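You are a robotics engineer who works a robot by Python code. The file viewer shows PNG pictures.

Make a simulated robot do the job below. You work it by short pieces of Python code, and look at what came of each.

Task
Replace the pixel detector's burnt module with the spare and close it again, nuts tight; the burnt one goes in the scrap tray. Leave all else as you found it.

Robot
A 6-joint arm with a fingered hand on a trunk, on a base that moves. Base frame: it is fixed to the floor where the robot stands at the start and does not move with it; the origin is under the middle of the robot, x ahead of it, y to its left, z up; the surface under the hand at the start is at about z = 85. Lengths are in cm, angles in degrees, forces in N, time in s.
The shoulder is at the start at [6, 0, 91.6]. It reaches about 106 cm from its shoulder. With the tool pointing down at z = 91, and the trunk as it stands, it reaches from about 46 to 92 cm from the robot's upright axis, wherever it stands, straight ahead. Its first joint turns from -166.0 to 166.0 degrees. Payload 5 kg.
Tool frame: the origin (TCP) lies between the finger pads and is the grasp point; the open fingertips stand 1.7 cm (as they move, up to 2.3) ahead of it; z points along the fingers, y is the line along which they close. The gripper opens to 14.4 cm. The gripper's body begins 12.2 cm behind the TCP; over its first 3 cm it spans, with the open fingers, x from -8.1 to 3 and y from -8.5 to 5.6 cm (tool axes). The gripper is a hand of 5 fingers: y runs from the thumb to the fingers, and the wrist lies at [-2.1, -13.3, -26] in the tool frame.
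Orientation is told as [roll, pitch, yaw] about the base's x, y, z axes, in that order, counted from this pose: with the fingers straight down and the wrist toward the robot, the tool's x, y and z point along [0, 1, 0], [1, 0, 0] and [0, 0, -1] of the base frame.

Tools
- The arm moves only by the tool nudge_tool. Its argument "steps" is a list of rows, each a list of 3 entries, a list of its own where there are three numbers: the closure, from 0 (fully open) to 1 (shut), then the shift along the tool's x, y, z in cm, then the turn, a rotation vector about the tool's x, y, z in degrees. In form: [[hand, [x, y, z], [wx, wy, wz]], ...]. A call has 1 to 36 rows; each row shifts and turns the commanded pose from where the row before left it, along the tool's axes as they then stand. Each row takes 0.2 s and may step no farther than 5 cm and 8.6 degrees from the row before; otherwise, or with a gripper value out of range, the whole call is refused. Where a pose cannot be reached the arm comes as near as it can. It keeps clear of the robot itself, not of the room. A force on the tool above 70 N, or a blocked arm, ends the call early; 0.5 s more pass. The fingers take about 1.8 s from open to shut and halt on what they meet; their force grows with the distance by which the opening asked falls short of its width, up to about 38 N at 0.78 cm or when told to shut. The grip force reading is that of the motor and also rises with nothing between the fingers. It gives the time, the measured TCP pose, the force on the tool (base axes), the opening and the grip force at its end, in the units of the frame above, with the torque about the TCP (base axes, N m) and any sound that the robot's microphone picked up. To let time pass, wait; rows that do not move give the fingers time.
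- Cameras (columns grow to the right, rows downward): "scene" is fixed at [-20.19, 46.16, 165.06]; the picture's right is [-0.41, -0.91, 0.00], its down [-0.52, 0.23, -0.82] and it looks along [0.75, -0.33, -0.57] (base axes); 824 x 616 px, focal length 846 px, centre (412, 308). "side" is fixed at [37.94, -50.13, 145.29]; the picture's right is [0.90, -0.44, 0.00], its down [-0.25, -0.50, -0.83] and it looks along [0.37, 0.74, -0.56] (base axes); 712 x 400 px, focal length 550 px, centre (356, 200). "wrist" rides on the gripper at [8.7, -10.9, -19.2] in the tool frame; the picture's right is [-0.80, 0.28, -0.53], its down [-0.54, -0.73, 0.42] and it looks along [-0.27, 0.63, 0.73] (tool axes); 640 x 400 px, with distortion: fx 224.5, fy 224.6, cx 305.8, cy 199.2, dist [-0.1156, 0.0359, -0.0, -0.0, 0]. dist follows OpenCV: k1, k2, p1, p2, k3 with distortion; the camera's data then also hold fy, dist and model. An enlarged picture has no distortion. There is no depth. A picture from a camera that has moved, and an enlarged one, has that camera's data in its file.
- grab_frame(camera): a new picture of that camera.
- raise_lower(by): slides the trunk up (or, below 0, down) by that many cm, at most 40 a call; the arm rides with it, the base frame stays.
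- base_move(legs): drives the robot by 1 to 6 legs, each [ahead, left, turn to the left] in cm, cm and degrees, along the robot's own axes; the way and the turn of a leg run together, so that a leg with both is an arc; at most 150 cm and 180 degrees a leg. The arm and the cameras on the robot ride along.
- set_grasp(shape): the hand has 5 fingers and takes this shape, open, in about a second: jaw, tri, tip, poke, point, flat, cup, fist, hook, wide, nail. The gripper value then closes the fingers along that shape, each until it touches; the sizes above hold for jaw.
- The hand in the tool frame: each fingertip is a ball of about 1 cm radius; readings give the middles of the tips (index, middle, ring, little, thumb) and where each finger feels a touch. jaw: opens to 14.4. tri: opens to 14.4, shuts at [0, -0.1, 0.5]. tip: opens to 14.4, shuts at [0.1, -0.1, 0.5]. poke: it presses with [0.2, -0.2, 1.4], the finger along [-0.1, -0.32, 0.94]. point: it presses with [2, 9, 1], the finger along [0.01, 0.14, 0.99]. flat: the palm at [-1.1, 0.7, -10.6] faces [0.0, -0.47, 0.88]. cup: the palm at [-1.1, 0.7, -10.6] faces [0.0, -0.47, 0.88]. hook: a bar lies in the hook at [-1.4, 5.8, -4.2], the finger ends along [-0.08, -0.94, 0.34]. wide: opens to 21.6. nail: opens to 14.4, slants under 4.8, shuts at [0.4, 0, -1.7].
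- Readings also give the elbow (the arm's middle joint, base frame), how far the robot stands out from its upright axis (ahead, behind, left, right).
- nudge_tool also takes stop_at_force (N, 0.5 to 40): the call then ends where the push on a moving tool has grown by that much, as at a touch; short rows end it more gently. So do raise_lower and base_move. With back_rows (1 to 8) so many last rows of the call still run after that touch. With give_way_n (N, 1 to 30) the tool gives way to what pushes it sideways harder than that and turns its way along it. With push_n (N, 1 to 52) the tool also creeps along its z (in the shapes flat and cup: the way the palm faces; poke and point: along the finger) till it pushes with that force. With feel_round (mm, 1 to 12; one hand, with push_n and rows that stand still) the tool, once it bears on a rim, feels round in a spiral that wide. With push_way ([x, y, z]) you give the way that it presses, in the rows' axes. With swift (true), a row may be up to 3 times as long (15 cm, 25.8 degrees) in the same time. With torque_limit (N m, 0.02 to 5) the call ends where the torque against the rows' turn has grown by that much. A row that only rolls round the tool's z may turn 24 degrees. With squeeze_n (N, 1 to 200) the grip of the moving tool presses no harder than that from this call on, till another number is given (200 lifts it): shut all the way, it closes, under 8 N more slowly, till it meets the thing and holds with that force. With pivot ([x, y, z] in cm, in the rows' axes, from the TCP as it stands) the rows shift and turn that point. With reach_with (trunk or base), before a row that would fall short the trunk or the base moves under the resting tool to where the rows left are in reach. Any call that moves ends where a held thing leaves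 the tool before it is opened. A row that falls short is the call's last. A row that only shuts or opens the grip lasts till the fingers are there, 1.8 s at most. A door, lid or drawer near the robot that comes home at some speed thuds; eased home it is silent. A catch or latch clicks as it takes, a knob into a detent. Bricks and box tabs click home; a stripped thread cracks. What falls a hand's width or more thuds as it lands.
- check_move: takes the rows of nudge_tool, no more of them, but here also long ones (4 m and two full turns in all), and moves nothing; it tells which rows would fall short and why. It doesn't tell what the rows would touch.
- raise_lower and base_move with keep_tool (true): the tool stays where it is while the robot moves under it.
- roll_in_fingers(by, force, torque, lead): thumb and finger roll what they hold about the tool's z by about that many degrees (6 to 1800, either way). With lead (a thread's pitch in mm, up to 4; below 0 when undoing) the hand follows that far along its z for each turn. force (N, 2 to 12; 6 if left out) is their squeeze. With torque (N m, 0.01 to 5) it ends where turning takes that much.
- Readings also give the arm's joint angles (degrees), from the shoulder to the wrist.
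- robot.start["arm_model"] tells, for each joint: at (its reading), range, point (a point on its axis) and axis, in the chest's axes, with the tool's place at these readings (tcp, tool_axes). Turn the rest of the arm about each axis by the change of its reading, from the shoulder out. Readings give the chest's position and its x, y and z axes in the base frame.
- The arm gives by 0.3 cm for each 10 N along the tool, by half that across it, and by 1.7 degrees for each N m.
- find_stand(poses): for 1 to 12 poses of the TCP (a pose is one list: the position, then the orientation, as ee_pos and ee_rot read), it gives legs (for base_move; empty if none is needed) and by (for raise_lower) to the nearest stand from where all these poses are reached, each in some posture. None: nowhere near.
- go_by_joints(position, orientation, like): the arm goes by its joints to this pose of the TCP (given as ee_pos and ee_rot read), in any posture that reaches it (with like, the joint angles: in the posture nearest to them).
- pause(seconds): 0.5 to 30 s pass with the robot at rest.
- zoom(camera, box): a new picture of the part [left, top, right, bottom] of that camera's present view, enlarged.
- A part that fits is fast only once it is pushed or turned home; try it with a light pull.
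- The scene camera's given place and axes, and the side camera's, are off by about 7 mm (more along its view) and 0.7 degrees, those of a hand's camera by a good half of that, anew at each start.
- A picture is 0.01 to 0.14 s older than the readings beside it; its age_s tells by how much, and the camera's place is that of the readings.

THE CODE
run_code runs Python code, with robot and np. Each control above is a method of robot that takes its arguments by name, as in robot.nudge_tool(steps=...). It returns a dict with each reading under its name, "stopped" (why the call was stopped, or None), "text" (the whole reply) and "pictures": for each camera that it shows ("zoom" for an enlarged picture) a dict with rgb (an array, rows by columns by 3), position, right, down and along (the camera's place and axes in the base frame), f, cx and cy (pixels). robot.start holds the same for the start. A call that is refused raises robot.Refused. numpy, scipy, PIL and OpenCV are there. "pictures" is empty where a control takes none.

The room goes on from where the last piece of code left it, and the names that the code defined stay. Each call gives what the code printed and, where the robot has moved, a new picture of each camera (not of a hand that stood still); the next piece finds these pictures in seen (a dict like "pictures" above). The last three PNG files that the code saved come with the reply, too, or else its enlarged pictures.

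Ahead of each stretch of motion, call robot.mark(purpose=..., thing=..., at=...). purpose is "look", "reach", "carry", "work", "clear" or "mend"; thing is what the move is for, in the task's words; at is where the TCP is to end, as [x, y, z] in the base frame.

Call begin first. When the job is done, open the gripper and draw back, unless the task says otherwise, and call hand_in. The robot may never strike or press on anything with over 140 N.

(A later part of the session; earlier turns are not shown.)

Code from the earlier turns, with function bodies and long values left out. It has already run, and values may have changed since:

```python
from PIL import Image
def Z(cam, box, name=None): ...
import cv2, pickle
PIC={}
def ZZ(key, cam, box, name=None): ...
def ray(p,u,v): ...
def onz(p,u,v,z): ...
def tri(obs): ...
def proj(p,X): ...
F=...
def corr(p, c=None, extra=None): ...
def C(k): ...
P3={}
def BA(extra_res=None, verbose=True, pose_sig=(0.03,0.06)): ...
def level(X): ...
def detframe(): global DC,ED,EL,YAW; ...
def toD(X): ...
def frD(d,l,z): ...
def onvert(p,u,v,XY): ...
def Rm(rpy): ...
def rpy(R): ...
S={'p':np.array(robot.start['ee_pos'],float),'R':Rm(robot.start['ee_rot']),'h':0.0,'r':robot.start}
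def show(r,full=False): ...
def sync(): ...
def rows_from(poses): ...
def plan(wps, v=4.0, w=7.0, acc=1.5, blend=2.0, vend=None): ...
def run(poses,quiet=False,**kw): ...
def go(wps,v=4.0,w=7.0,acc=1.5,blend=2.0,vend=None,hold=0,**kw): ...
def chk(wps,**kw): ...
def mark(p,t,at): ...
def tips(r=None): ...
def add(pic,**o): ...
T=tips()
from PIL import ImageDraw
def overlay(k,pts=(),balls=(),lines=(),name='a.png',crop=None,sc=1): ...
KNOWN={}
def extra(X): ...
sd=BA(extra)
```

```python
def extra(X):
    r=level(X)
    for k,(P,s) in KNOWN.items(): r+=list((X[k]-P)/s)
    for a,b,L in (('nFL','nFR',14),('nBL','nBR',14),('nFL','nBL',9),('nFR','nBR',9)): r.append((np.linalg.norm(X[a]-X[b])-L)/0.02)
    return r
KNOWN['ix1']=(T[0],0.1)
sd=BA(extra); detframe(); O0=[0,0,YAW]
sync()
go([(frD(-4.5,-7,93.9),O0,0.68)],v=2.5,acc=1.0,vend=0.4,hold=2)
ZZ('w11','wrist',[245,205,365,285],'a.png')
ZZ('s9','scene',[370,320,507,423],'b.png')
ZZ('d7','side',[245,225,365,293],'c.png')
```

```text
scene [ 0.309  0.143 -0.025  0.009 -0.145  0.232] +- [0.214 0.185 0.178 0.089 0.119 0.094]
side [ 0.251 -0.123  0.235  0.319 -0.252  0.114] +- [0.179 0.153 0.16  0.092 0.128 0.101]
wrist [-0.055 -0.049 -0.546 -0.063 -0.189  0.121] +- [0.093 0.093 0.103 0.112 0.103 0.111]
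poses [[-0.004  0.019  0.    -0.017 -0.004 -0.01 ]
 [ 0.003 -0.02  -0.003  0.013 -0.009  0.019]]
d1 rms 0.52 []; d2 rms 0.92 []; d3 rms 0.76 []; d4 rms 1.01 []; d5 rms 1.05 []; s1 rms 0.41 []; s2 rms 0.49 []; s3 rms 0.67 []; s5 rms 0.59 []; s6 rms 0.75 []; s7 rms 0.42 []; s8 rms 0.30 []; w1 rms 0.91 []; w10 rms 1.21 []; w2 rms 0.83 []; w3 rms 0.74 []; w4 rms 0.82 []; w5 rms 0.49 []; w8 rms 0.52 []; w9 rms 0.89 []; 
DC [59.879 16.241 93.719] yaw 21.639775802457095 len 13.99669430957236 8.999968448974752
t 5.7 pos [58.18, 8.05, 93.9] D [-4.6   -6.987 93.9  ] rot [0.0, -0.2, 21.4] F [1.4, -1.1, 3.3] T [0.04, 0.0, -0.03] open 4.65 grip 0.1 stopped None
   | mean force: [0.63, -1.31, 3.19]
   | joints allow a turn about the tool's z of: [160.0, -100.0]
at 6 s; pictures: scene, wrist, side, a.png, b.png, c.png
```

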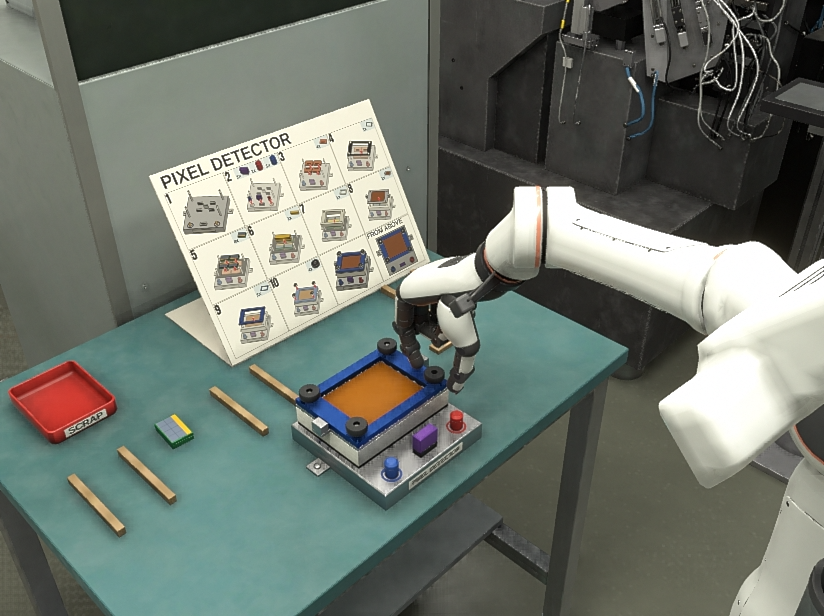

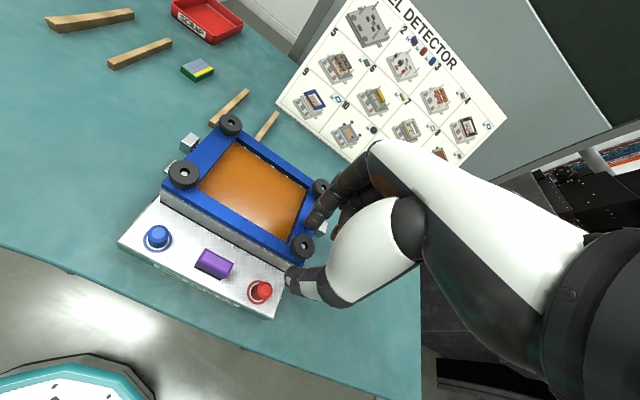

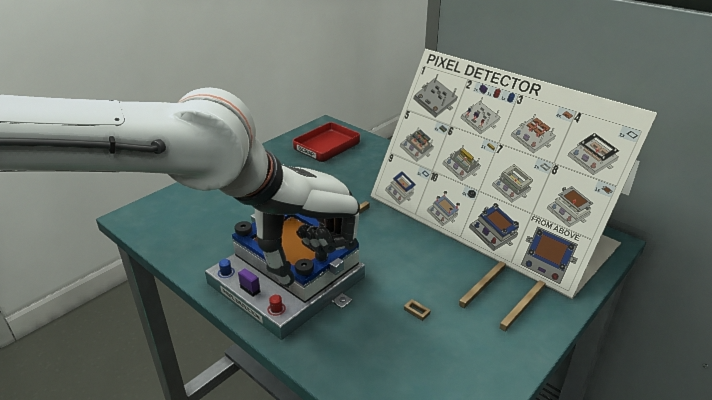

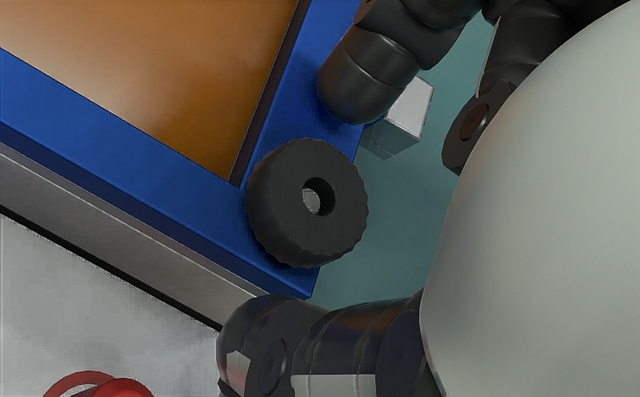

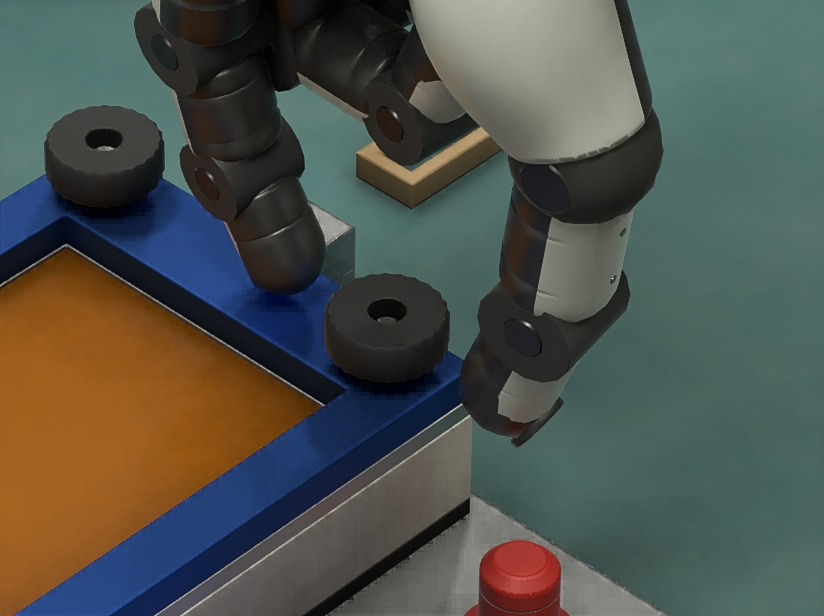

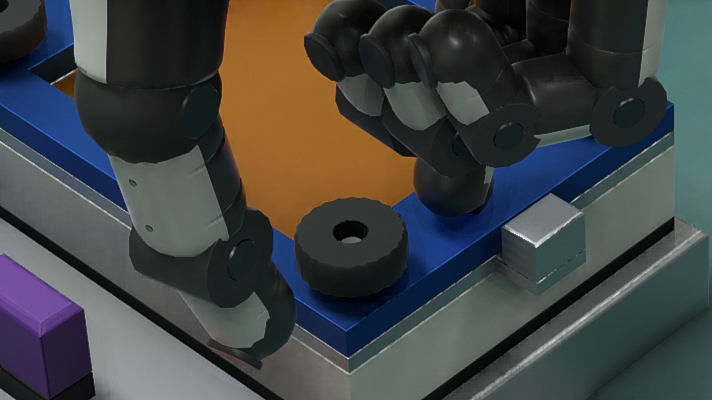

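```python
print(S['r']['fingertips'])
go([(frD(-4.5,-7,93.9)+[0.05,0.02,0.2],O0,0.74)])
print(S['r']['fingertips'])
mark('work','front right nut',frD(-4.5,-7,94.2))
r=robot.roll_in_fingers(by=-360,force=9,lead=-1.25); show(r,True); sync()
ZZ('w12','wrist',[245,205,365,285],'a.png')
ZZ('s10','scene',[370,320,507,423],'b.png')
ZZ('d8','side',[245,225,365,293],'c.png')
```

```text
[[0.01, 3.36, 0.58], [-1.16, -0.55, -6.75], [-3.49, -1.0, -7.79], [-5.17, -1.27, -8.68], [-0.02, -3.52, 0.46]]
t 7.0 pos [58.31, 8.07, 94.11] D [-4.472 -7.017 94.11 ] rot [0.0, 0.0, 21.5] F [0.3, -0.1, 0.8] T [0.02, 0.05, 0.01] open 3.54 grip 0.1 stopped None
   | joints allow a turn about the tool's z of: [160.0, -100.0]
[[-0.05, 2.86, 0.62], [-1.24, -0.46, -6.77], [-3.51, -1.06, -7.84], [-5.1, -1.19, -8.8], [0.02, -3.05, 0.42]]
clock: 54.8
ee_pos: [57.95, 8.03, 94.8]
ee_rot: [-0.3, -0.3, 18.9]
force: [-1.0, 0.2, -0.2]
mean force: [-0.07, -0.09, 3.58]
torque: [0.01, 0.01, 0.03]
opening: 4.65
grip_force: 0.0
shape: tip
fingertips: [[-0.06, 3.23, 0.52], [-1.13, -0.55, -6.68], [-3.51, -1.06, -7.84], [-5.1, -1.13, -8.73], [-0.05, -3.28, 0.38]]
joint angles: [-2.6, -7.6, 0.0, 111.8, 2.6, 47.1, -37.0]
elbow: [5.48, 0.18, 127.01]
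trunk travel left (down, up): [-32.5, 26.5]
robot x, y, heading: [0.21, 0.1, -0.0]
stands out: [64.7, 31.9, 31.9, 31.9]
chest position: [-0.02, 0.07, 91.53]
chest axes: [[1.0, 0.0, -0.0006], [0.0, 1.0, -0.0005], [0.0006, 0.0005, 1.0]]
fingers rolled: -360.0
strokes: 3
at 55 s; pictures: scene, wrist, side, a.png, b.png, c.png
```

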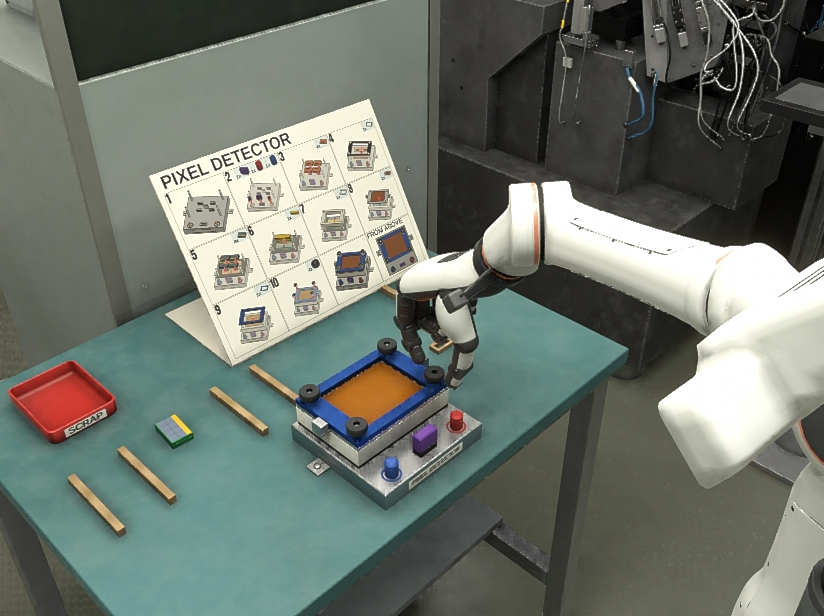

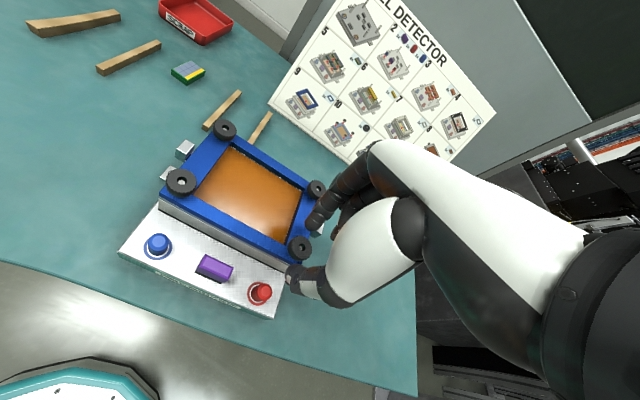

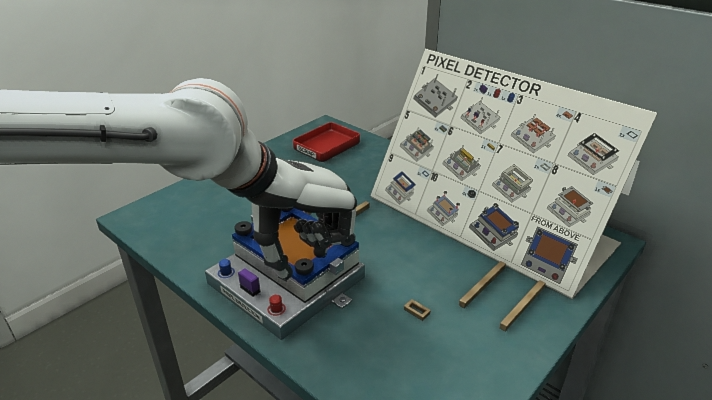

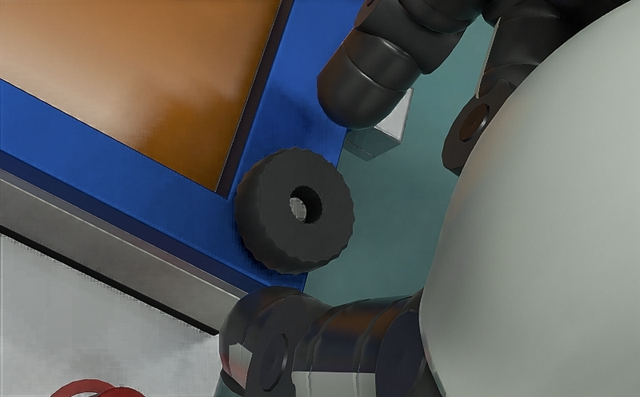

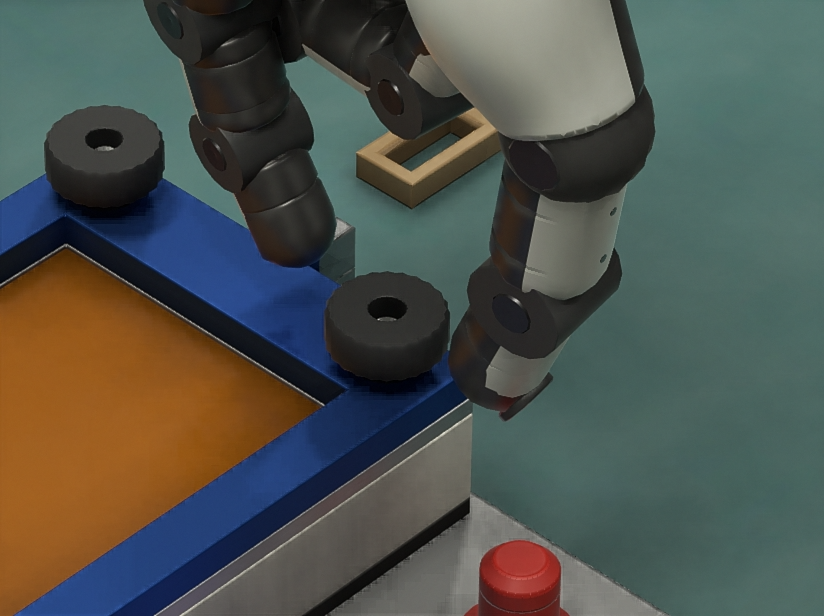

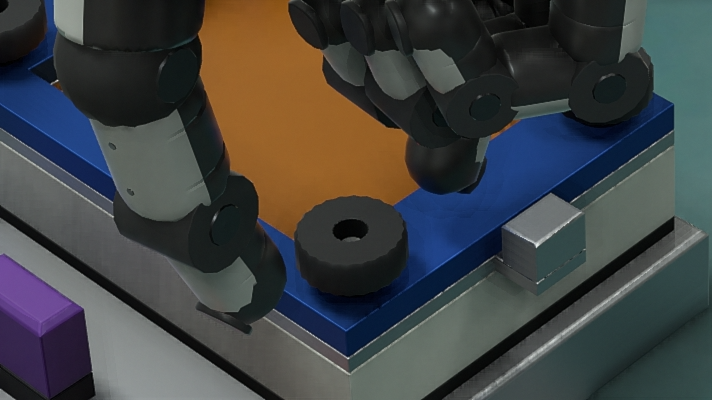

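```python
def shift(k1,k2,box):
    a=cv2.cvtColor(PIC[k1]['rgb'],cv2.COLOR_RGB2GRAY).astype(np.float32); b=cv2.cvtColor(PIC[k2]['rgb'],cv2.COLOR_RGB2GRAY).astype(np.float32)
    x0,y0,x1,y1=box; t=a[y0:y1,x0:x1]; m=45
    X0,Y0=max(x0-m,0),max(y0-m,0)
    s=cv2.matchTemplate(b[Y0:y1+m,X0:x1+m],t,cv2.TM_CCOEFF_NORMED); j,i=np.unravel_index(s.argmax(),s.shape)
    f=lambda l,c,r:0.5*(l-r)/(l-2*c+r)
    return np.array([X0+i+f(*s[j,i-1:i+2])-x0,Y0+j+f(*s[j-1:j+2,i])-y0]),s.max()
for a,b,box in (('s9','s10',(360,290,414,314)),('s9','s10',(345,272,430,300)),('s9','s10',(50,110,160,200)),('d7','d8',(325,214,376,234)),('d7','d8',(320,190,385,222)),('d7','d8',(505,215,585,290))):
    q=C(a); k=proj(q,P3['nFR']+[0,0,1])-proj(q,P3['nFR']); s,c=shift(a,b,box); print(a,s,c,'dz',s[1]/k[1])
im=Image.new('RGB',(1280,1000))
for i,(k,c) in enumerate((('s9',(307,260,467,385)),('s10',(307,260,467,385)),('d7',(272,185,432,310)),('d8',(272,185,432,310)))):
    x=np.clip((PIC[k]['rgb']/255.)**0.6*255,0,255).astype(np.uint8)
    im.paste(Image.fromarray(x).crop(c).resize((640,500),Image.BICUBIC),(640*(i%2),500*(i//2)))
im.save('a.png')
```

```text
s9 [ 0.099 -1.861] 0.987633 dz 0.05290030229677342
s9 [ 0.263 -1.836] 0.95376444 dz 0.052179370793295786
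s9 [ 0.007 -0.014] 0.99773777 dz 0.0003939178179440411
d7 [-0.008 -1.402] 0.9835711 dz 0.04443949208860789
d7 [ 0.554 -1.588] 0.9754572 dz 0.05032595140811065
d7 [ 0.022 -0.161] 0.96570987 dz 0.005108490242408233
at 55 s; pictures: a.png
```

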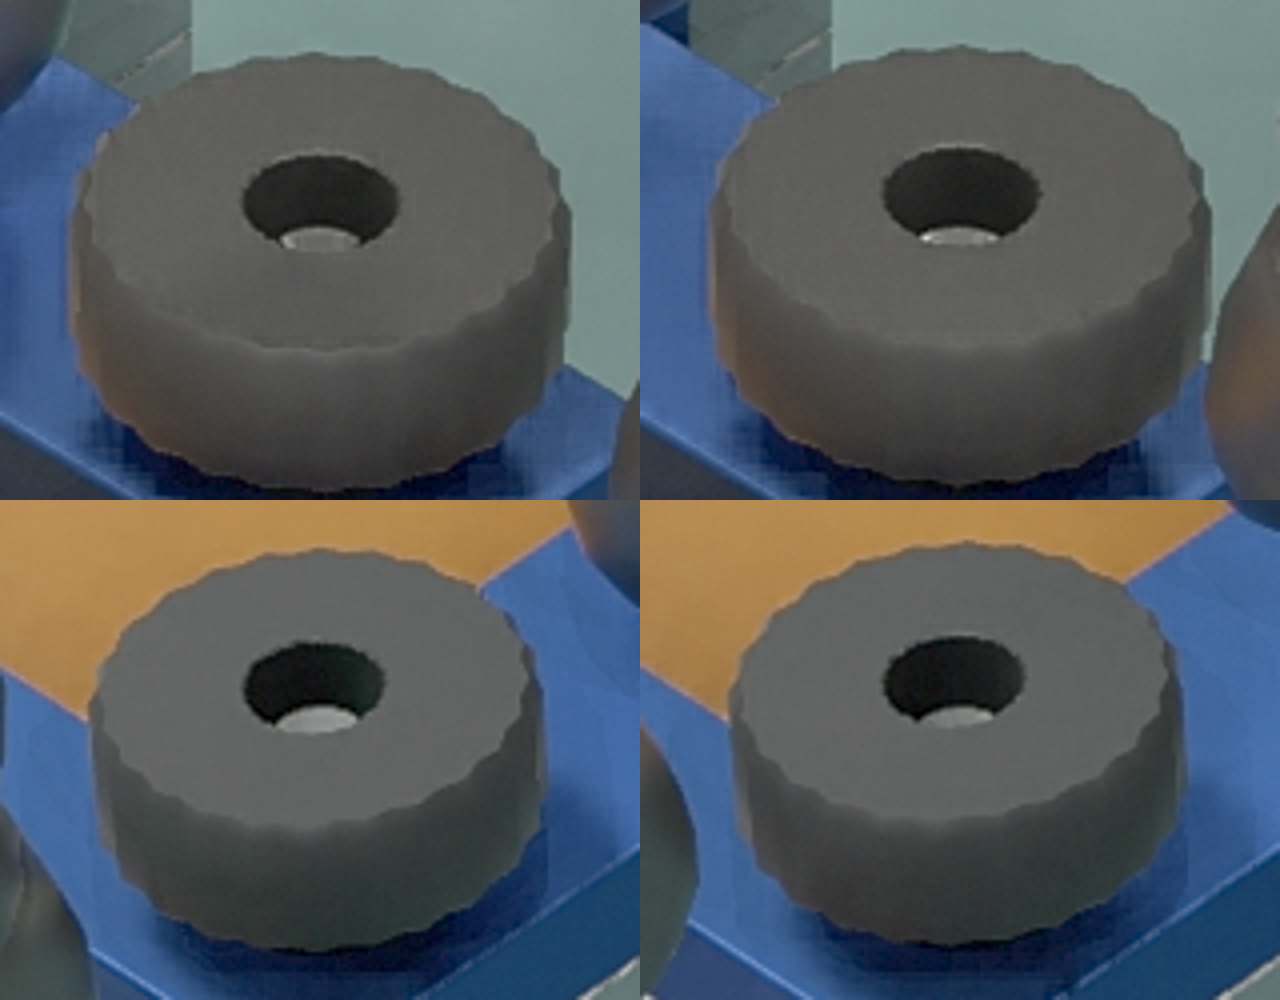

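```python
S['h']=0.68
def arc(xy,z0,z1,y0,y1,h0,h1=None,step=22,ramp=2):
    h1=h0 if h1 is None else h1
    n=int(np.ceil(abs(y1-y0)/step))+ramp
    w=np.minimum(1,np.minimum(np.arange(1,n+1),np.arange(n,0,-1))/(ramp+1.)); s=np.cumsum(w)/w.sum()
    return [(np.array([xy[0],xy[1],z0+(z1-z0)*t]),Rm([0,0,y0+(y1-y0)*t]),h0+(h1-h0)*t) for t in s]
N=frD(-4.5,-7,94.0)
y0=rpy(S['R'])[2]
ps=arc(N,94.8,94.0,y0,YAW-90,0.73)
p0=S['p'].copy()
ps=[(np.r_[p0[:2]+(N[:2]-p0[:2])*min(1,(i+1)/3),q[2]],Q,h) for i,(q,Q,h) in enumerate(ps)]
ps[0]=(np.r_[p0[:2]+(N[:2]-p0[:2])*0.7,94.7],Rm([0,0,y0-7]),0.72)
full=ps+arc(N,94.0,94.0,YAW-90,YAW+90,0.73)
print(robot.check_move(steps=rows_from(full))['text'])
run(ps+[ps[-1]]); print(S['r']['joint angles'],S['r']['fingertips'])
run([(S['p'],S['R'],1.0)]*3,squeeze_n=14); print(S['r']['fingertips'])
ZZ('w13','wrist',[245,205,365,285],'a.png')
ZZ('s11','scene',[370,320,507,423],'b.png')
ZZ('d9','side',[245,225,365,293],'c.png')
```

```text
every row is in reach
fingertips at the last pose, as now bent (base frame): [[57.1, 11.2, 93.5], [59.7, 8.1, 100.7], [61.9, 8.6, 101.9], [63.5, 9.1, 102.8], [59.5, 5.1, 93.6]]
Traceback (most recent call last):
  File "code24", line 16, in <module>
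    run(ps+[ps[-1]]); print(S['r']['joint angles'],S['r']['fingertips'])
    ~~~^^^^^^^^^^^^^
  File "code15", line 45, in run
    r=robot.nudge_tool(steps=rows_from(part),**kw)
Refused: row 3 steps farther than a row can; nothing moved
at 55 s; pictures: scene, wrist, side
```

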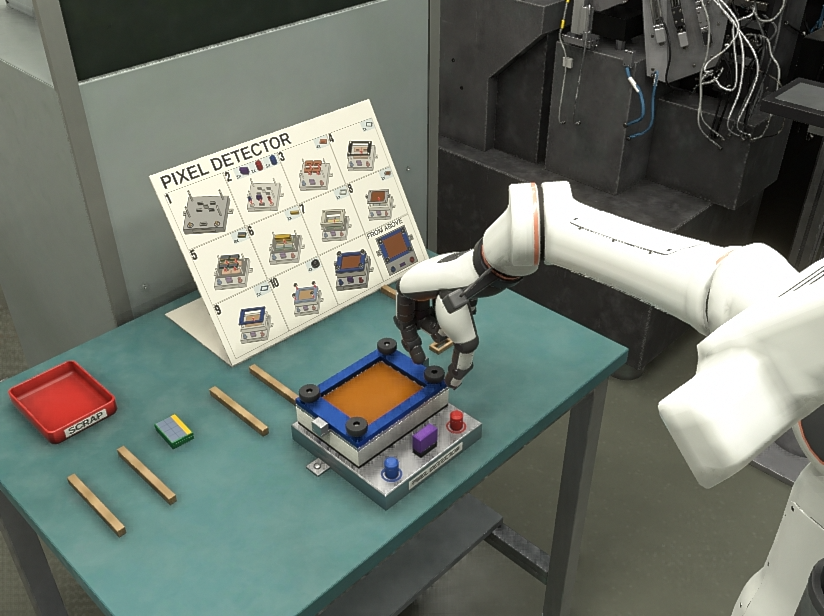

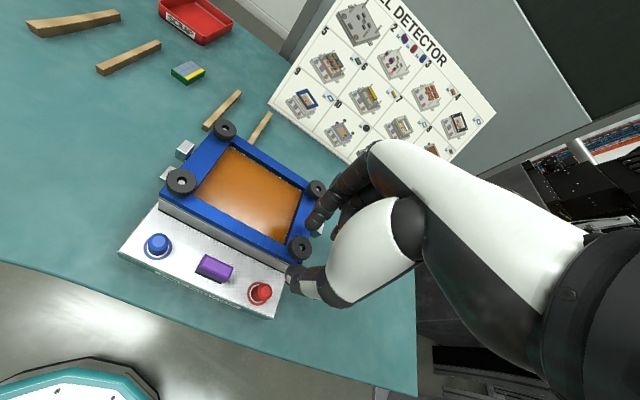

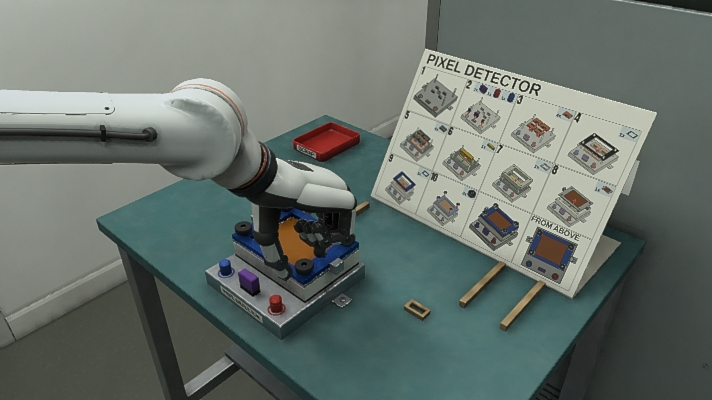

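```python
ps=plan([(np.r_[N[:2],94.5],[0,0,y0-25],0.73),(N,[0,0,YAW-90],0.73)],w=8.3,acc=2.5,blend=0.5)
print(len(ps))
run(ps+[ps[-1]]); print(S['r']['joint angles'],S['r']['fingertips'])
run([(S['p'],S['R'],1.0)]*3,squeeze_n=14); print(S['r']['fingertips'])
ZZ('w13','wrist',[245,205,365,285],'a.png')
ZZ('s11','scene',[370,320,507,423],'b.png')
ZZ('d9','side',[245,225,365,293],'c.png')
```

```text
12
t 57.6 pos [58.26, 8.26, 93.79] D [-4.448 -6.822 93.79 ] rot [0.3, 0.1, -68.4] F [-0.9, 0.6, -0.1] T [0.01, 0.04, -0.04] open 3.63 grip 0.1 stopped None
   | joints allow a turn about the tool's z of: [60.0, -190.0]
[-23.5, 7.7, 0.0, 96.3, -66.5, 95.6, 71.4] [[0.05, 2.98, 0.69], [-1.3, -0.51, -6.65], [-3.5, -1.02, -7.81], [-5.23, -1.19, -8.8], [-0.04, -3.12, 0.41]]
t 59.5 pos [58.27, 8.23, 93.77] D [-4.45  -6.853 93.77 ] rot [0.1, 0.0, -68.4] F [1.0, -1.6, -0.2] T [0.01, -0.04, -0.05] open 1.38 grip 14.2 stopped None
   | mean force: [0.27, -0.8, 0.44]
   | touch: [[0.05, 1.16, 0.62], -, -, -, [0.08, -1.33, 0.38]]
   | joints allow a turn about the tool's z of: [60.0, -190.0]
[[0.04, 1.55, 0.55], [-1.25, -0.56, -7.89], [-3.43, -0.8, -9.1], [-5.06, -1.02, -9.76], [0.0, -2.0, 0.4]]
at 60 s; pictures: scene, wrist, side, a.png, b.png, c.png
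```

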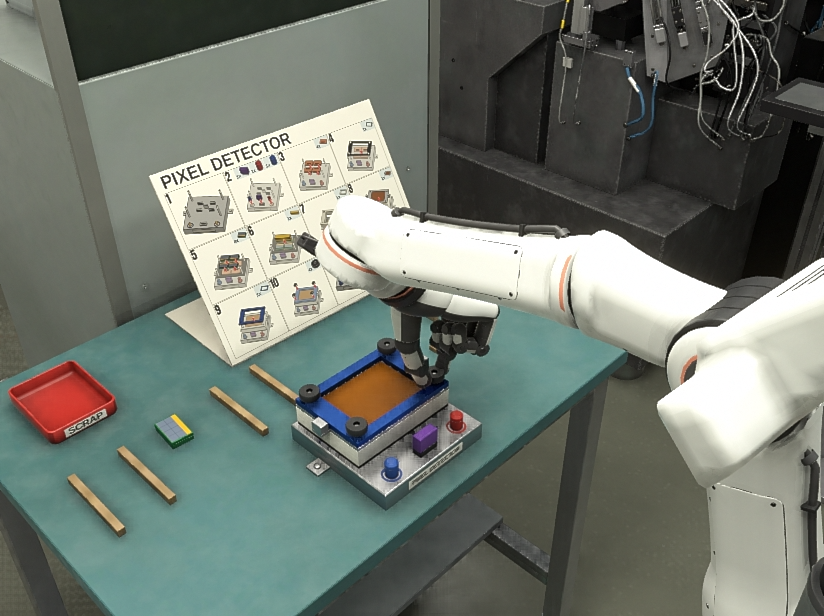

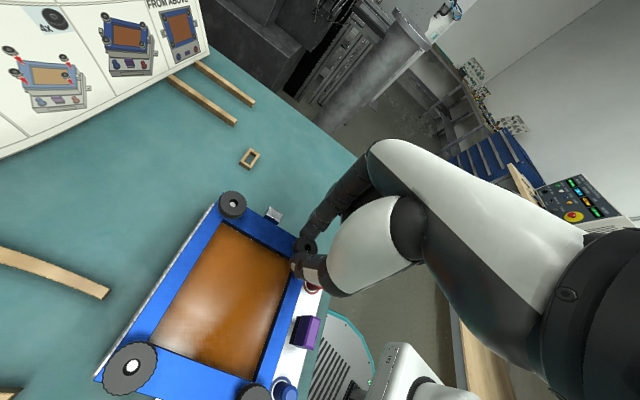

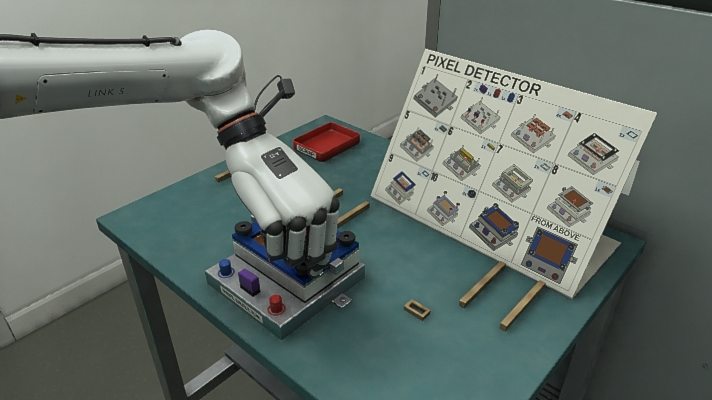

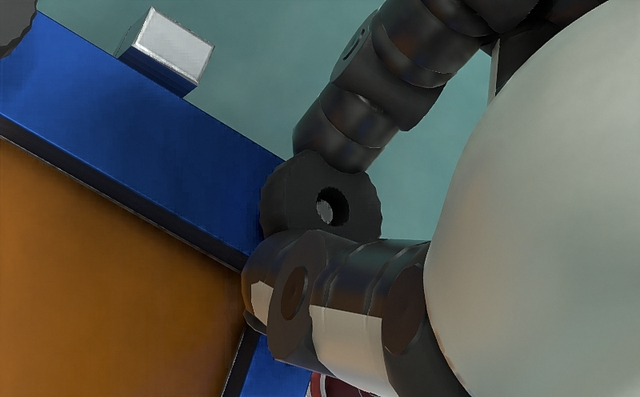

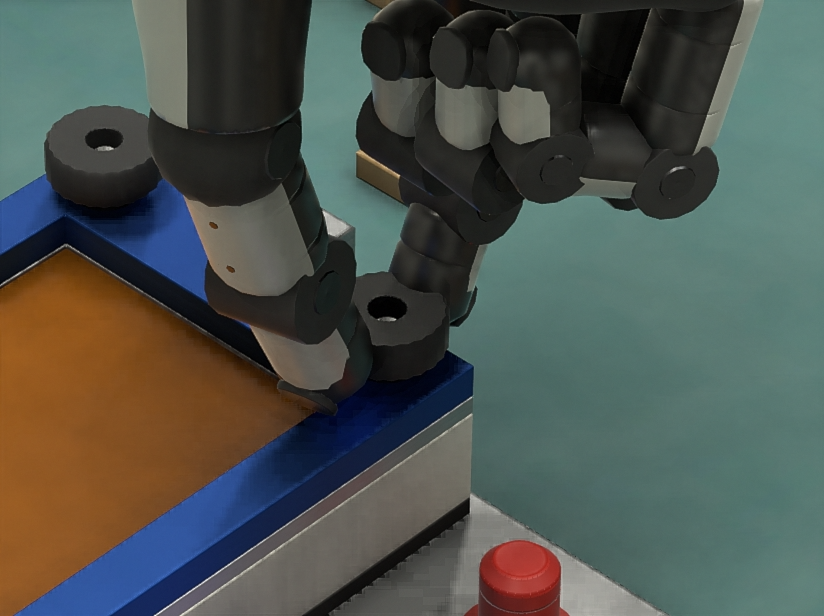

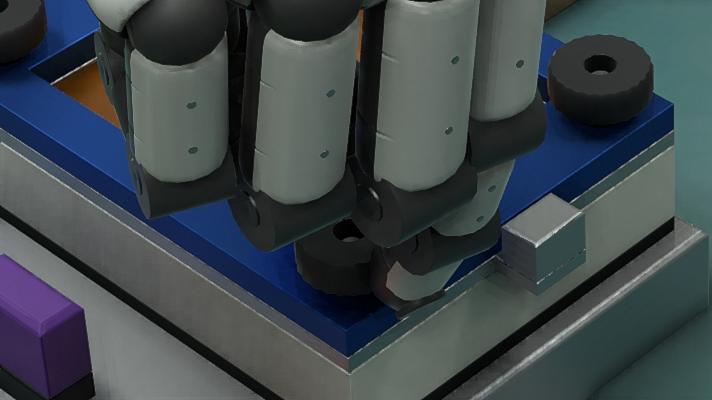

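```python
ZZ('w14','wrist',[195,135,325,265],'a.png')
ZZ('w15','wrist',[150,50,280,180],'b.png')
ZZ('w16','wrist',[80,270,340,400],'c.png')
```

```text
at 60 s; pictures: a.png, b.png, c.png
```

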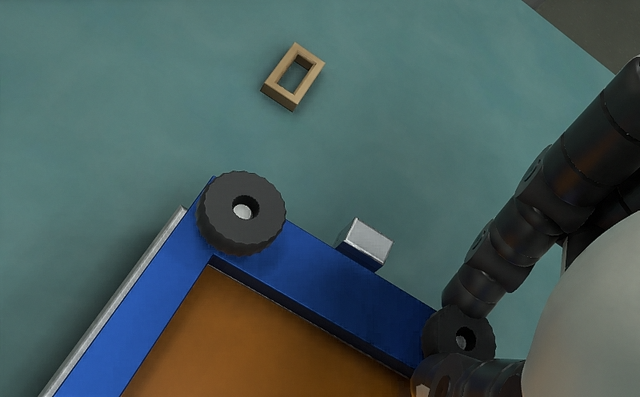

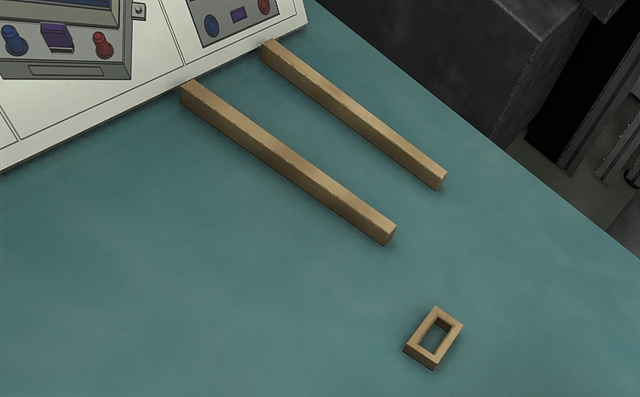

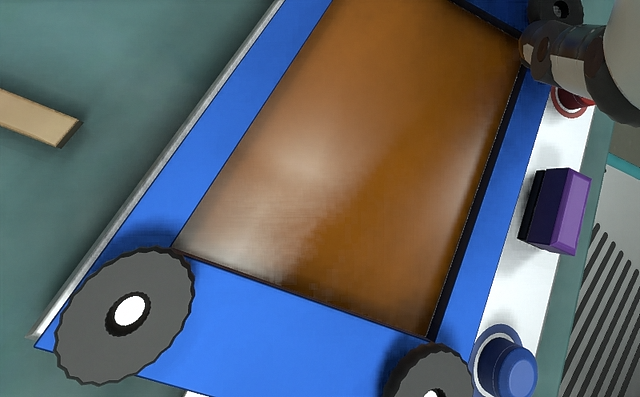

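```python
add('w14',nBR=(246,207),tabR=(369,241),restBR=(296,42),restFR=(325,64),restFL=(297,103),restBL=(265,82))
add('w15',R1fl=(180,87),R1fr=(193,79),R1nl=(391,235),R1nr=(397,225),R2fl=(263,44),R2fr=(273,38),R2nl=(442,180),R2nr=(448,172))
add('w16',nBL=(128,313),blue=(522,377))
add('w11',nFR=(318.5,196))
KNOWN['ix1']=(T[0],0.15)
sd=BA(extra,pose_sig=(0.04,0.08)); detframe(); O0=[0,0,YAW]
for k in ['nFL','nFR','nBL','nBR','baseFRb','spC','ix1','frFL']: print(k,P3[k],sd[k])
print(T[0]); print(onz(C('w13'),332,206,P3['nFR'][2]+0.05), onz(C('w12'),306,205,P3['nFR'][2]+0.05))
```

```text
scene [ 0.24   0.151 -0.152 -0.024 -0.15   0.234] +- [0.21  0.179 0.175 0.08  0.107 0.088]
side [ 0.136 -0.134  0.328  0.338 -0.272  0.132] +- [0.162 0.153 0.138 0.084 0.118 0.092]
wrist [-0.18  -0.067 -0.632 -0.083 -0.221  0.145] +- [0.084 0.078 0.105 0.102 0.093 0.104]
poses [[ 0.001  0.033  0.002 -0.004  0.001 -0.027]
 [-0.015  0.032 -0.006 -0.054 -0.025  0.005]
 [ 0.01  -0.053  0.01   0.038 -0.004  0.01 ]
 [-0.002 -0.018 -0.011  0.008  0.     0.031]]
d1 rms 0.56 []; d2 rms 0.92 []; d3 rms 0.75 []; d4 rms 0.99 []; d5 rms 1.01 []; s1 rms 0.39 []; s2 rms 0.50 []; s3 rms 0.73 []; s5 rms 0.59 []; s6 rms 0.84 []; s7 rms 0.42 []; s8 rms 0.37 []; w1 rms 0.89 []; w10 rms 1.21 []; w11 rms 0.46 []; w14 rms 0.72 []; w15 rms 0.80 []; w16 rms 0.66 []; w2 rms 0.86 []; w3 rms 0.73 []; w4 rms 0.80 []; w5 rms 0.46 []; w8 rms 0.50 []; w9 rms 0.92 []; 
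DC [59.782 16.373 93.727] yaw 21.651407893368123 len 13.997194359736532 8.99774986232175
nFL [53.029 21.211 93.727] [0.056 0.05  0.132]
nFR [58.179  8.196 93.722] [0.048 0.046 0.132]
nBL [61.383 24.55  93.724] [0.061 0.049 0.133]
nBR [66.536 11.535 93.737] [0.05  0.049 0.133]
baseFRb [52.455  3.762 85.057] [0.059 0.054 0.136]
spC [69.991 41.751 86.347] [0.101 0.078 0.148]
ix1 [61.587  9.279 98.646] [0.054 0.048 0.128]
frFL [51.204 21.857 92.203] [0.061 0.054 0.134]
[61.615  9.213 98.664]
[58.176  8.247 93.772] [58.128  8.081 93.772]
at 60 s; pictures: none, as the robot has not moved
```

```python
sync(); N=frD(-4.5,-7,94.0)
ps=plan([(np.r_[N[:2],93.92],[0,0,YAW-45],1.0),(np.r_[N[:2],93.97],[0,0,YAW+45],1.0),(np.r_[N[:2],94.0],[0,0,YAW+89],1.0)],w=8.3,acc=2.5,blend=0.5)
print(len(ps))
run(ps+[ps[-1]]*2,stop_at_force=25); print(S['r']['joint angles'],S['r']['fingertips'])
ZZ('w17','wrist',[245,205,365,285],'a.png')
ZZ('s12','scene',[370,320,507,423],'b.png')
ZZ('d10','side',[245,225,365,293],'c.png')
```

```text
23
t 64.7 pos [58.33, 8.21, 94.1] D [-4.361 -7.051 94.1  ] rot [0.0, 0.0, 110.7] F [-4.8, 2.2, 2.3] T [0.02, 0.01, -0.01] open 0.97 grip 13.5 stopped None
   | mean force: [-4.76, 2.4, 1.8]
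   | touch: [[0.22, 1.24, 0.7], -, -, -, [0.0, -1.3, 0.44]]
   | joints allow a turn about the tool's z of: [240.0, -10.0]
[3.5, 23.6, 0.0, 74.9, -7.3, 120.1, -155.5] [[0.31, 1.59, 0.71], [-1.2, -0.27, -8.23], [-3.47, -0.64, -9.29], [-5.21, -0.82, -10.04], [-0.04, -1.79, 0.45]]
at 65 s; pictures: scene, wrist, side, a.png, b.png, c.png
```

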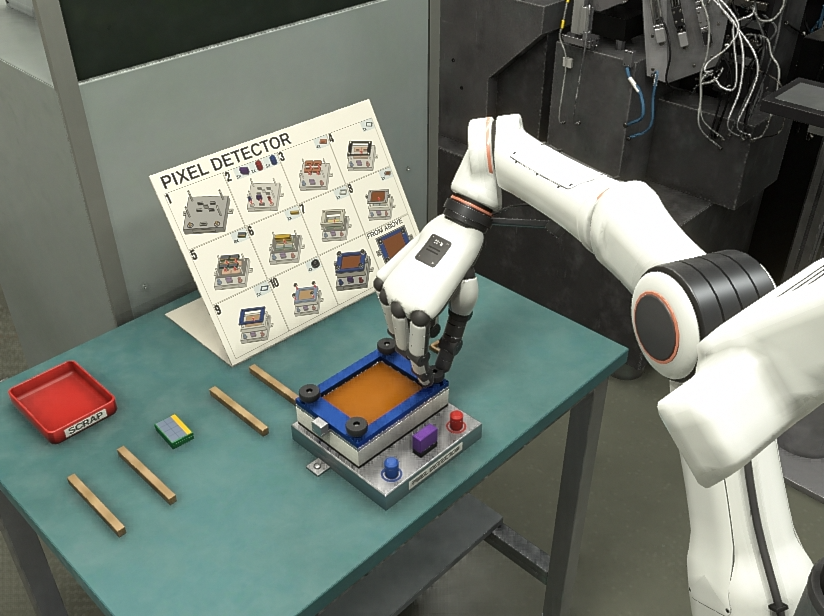

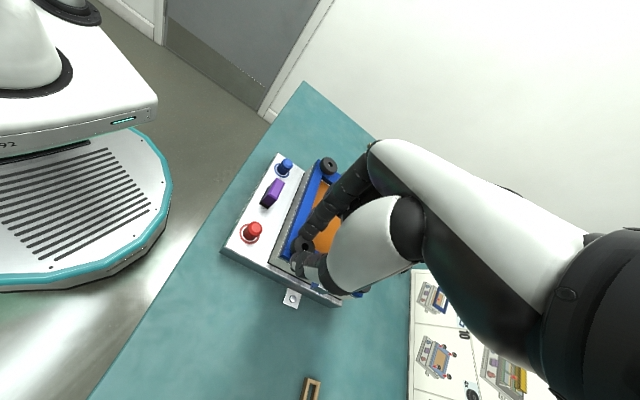

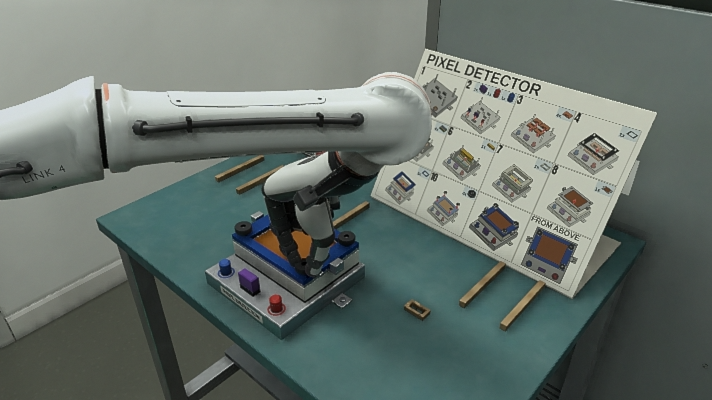

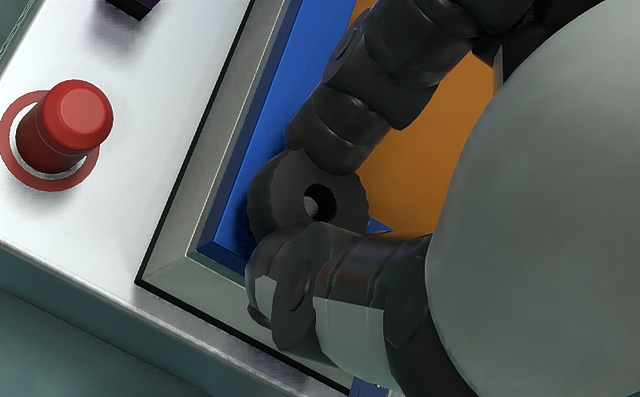

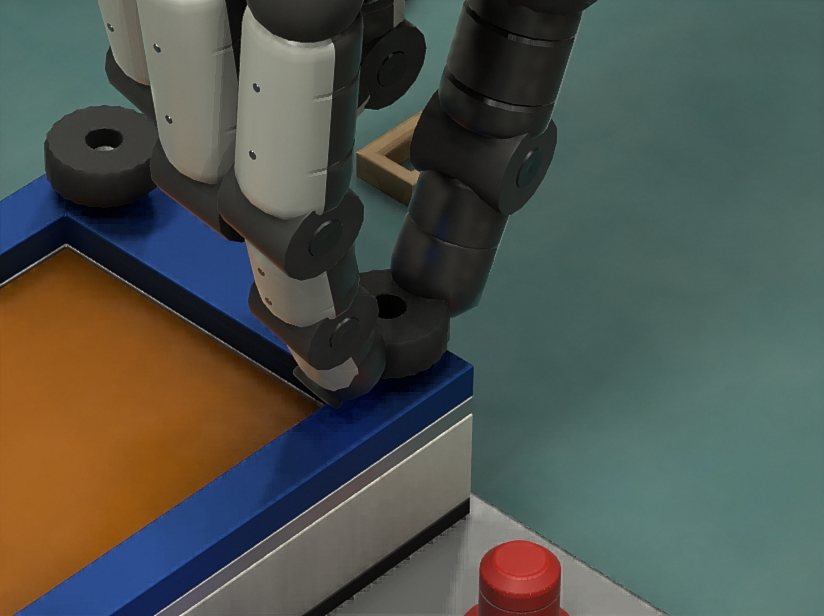

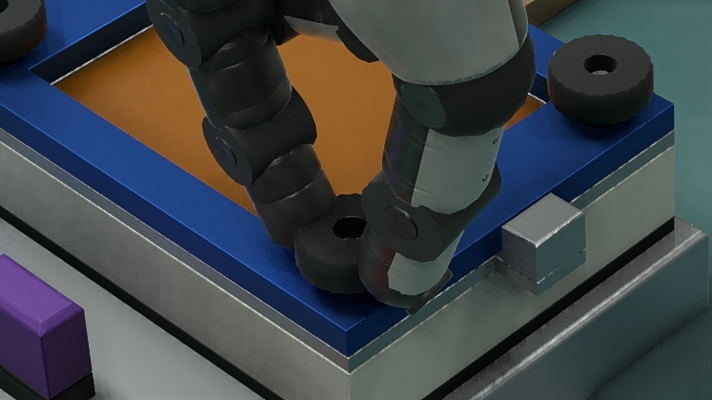

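```python
for a,b,box in (('s11','s12',(380,290,414,322)),('s11','s12',(392,355,445,388)),('d8','d10',(328,214,360,234)),('d8','d10',(296,262,350,302))):
    q=C(a); k=proj(q,P3['nFR']+[0,0,1])-proj(q,P3['nFR']); s,c=shift(a,b,box); print(a,s,c,'dz',s[1]/k[1])
im=Image.new('RGB',(1280,1000))
for i,(k,c) in enumerate((('s11',(307,265,467,390)),('s12',(307,265,467,390)),('d8',(272,185,432,310)),('d10',(272,185,432,310)))):
    x=np.clip((PIC[k]['rgb']/255.)**0.6*255,0,255).astype(np.uint8)
    im.paste(Image.fromarray(x).crop(c).resize((640,500),Image.BICUBIC),(640*(i%2),500*(i//2)))
im.save('a.png')
print(onz(C('w17'),320,202,P3['nFR'][2]+0.1))
```

```text
s11 [-0.84   0.494] 0.7244041 dz -0.014052290547812828
s11 [-0.051 -3.087] 0.82489985 dz 0.08778868417847899
d8 [ 0.131 -1.803] 0.9147164 dz 0.05712330942441867
d8 [ 0.334 -0.263] 0.8655969 dz 0.00833011668486043
[58.141  8.289 93.822]
at 65 s; pictures: a.png
```

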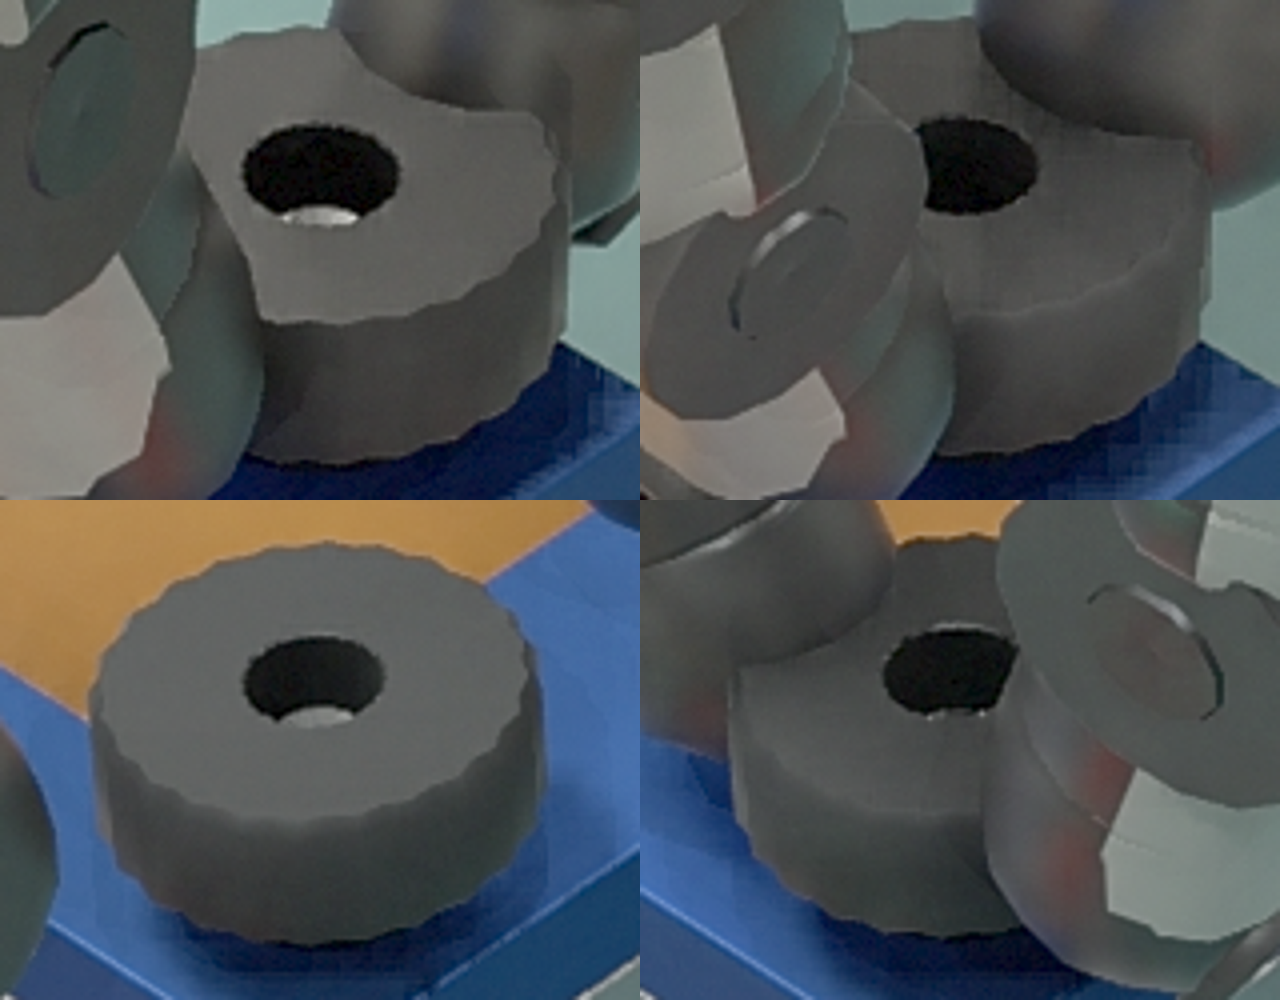

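```python
PITCH=0.125; YA,YB=-108,114
def spin(xy,z0,z1,y0,y1,h,step):
    return arc(xy,z0,z1,y0,y1,h,step=step,ramp=2)
def curyaw(): return rpy(S['R'])[2]
def undo_stroke(xy,top,pull=0.15,sq=9,ya=None,yb=None,first=False):
    ya=YA if ya is None else ya; yb=YB if yb is None else yb
    z=max(93.98,top+0.05)
    if not first:
        ps=[(S['p'].copy(),S['R'].copy(),0.72)]
        back=spin(xy,S['p'][2],z,curyaw(),ya,0.72,15)
        ps+=back+[back[-1]]
        run(ps,quiet=True)
    r=run([(S['p'].copy(),S['R'].copy(),1.0)]*1,quiet=True,squeeze_n=sq)
    rise=PITCH*(yb-ya)/360
    ps=spin(xy,z,z+rise,ya,yb,1.0,11)
    for i in range(3): ps[-3+i]=(ps[-3+i][0]+[0,0,pull*(i+1)/3],ps[-3+i][1],1.0)
    r=run(ps+[ps[-1]]*3,quiet=True,stop_at_force=25)
    print('t',r['clock'],'pos',r['ee_pos'],'top',round(top+rise,3),'meanF',r.get('mean force'),'open',r['opening'],'touch',[l for l in r['text'].split('\n') if l.startswith('touch')],r['stopped'],[k for k in r if 'sound' in k or 'heard' in k])
    return top+rise,r
xy=N[:2]+[-0.08,0.03]
top=P3['nFR'][2]+0.115
top,r=undo_stroke(xy,top)
print(r['text'])
ZZ('s13','scene',[370,320,507,423],'b.png')
ZZ('d11','side',[245,225,365,293],'c.png')
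```

```text
t 78.2 pos [58.16, 8.31, 94.31] top 93.914 meanF [0.7, -0.01, -4.1] open 2.01 touch ['touch: [[0.15, 1.15, 0.55], -, -, -, [0.05, -1.32, 0.56]]'] None []
clock: 78.2
ee_pos: [58.16, 8.31, 94.31]
ee_rot: [0.0, -0.2, 114.0]
force: [0.6, 0.9, -4.7]
mean force: [0.7, -0.01, -4.1]
torque: [0.0, -0.05, -0.03]
opening: 2.01
grip_force: 8.9
shape: tip
fingertips: [[0.13, 1.97, 0.59], [-1.2, -0.32, -8.39], [-3.5, -0.69, -9.33], [-5.22, -0.66, -9.98], [-0.07, -2.21, 0.39]]
touch: [[0.15, 1.15, 0.55], -, -, -, [0.05, -1.32, 0.56]]
joint angles: [3.1, 24.5, 0.0, 73.5, -9.7, 123.3, -159.6]
elbow: [24.25, -0.91, 121.97]
joints allow a turn about the tool's z of: [250.0, -10.0]
trunk travel left (down, up): [-32.5, 26.5]
robot x, y, heading: [0.21, 0.1, -0.0]
stands out: [72.4, 31.9, 31.9, 31.9]
chest position: [0.13, 0.06, 91.61]
chest axes: [[1.0, 0.0, -0.0014], [0.0, 1.0, -0.0005], [0.0014, 0.0005, 1.0]]
at 78 s; pictures: scene, wrist, side, b.png, c.png
```

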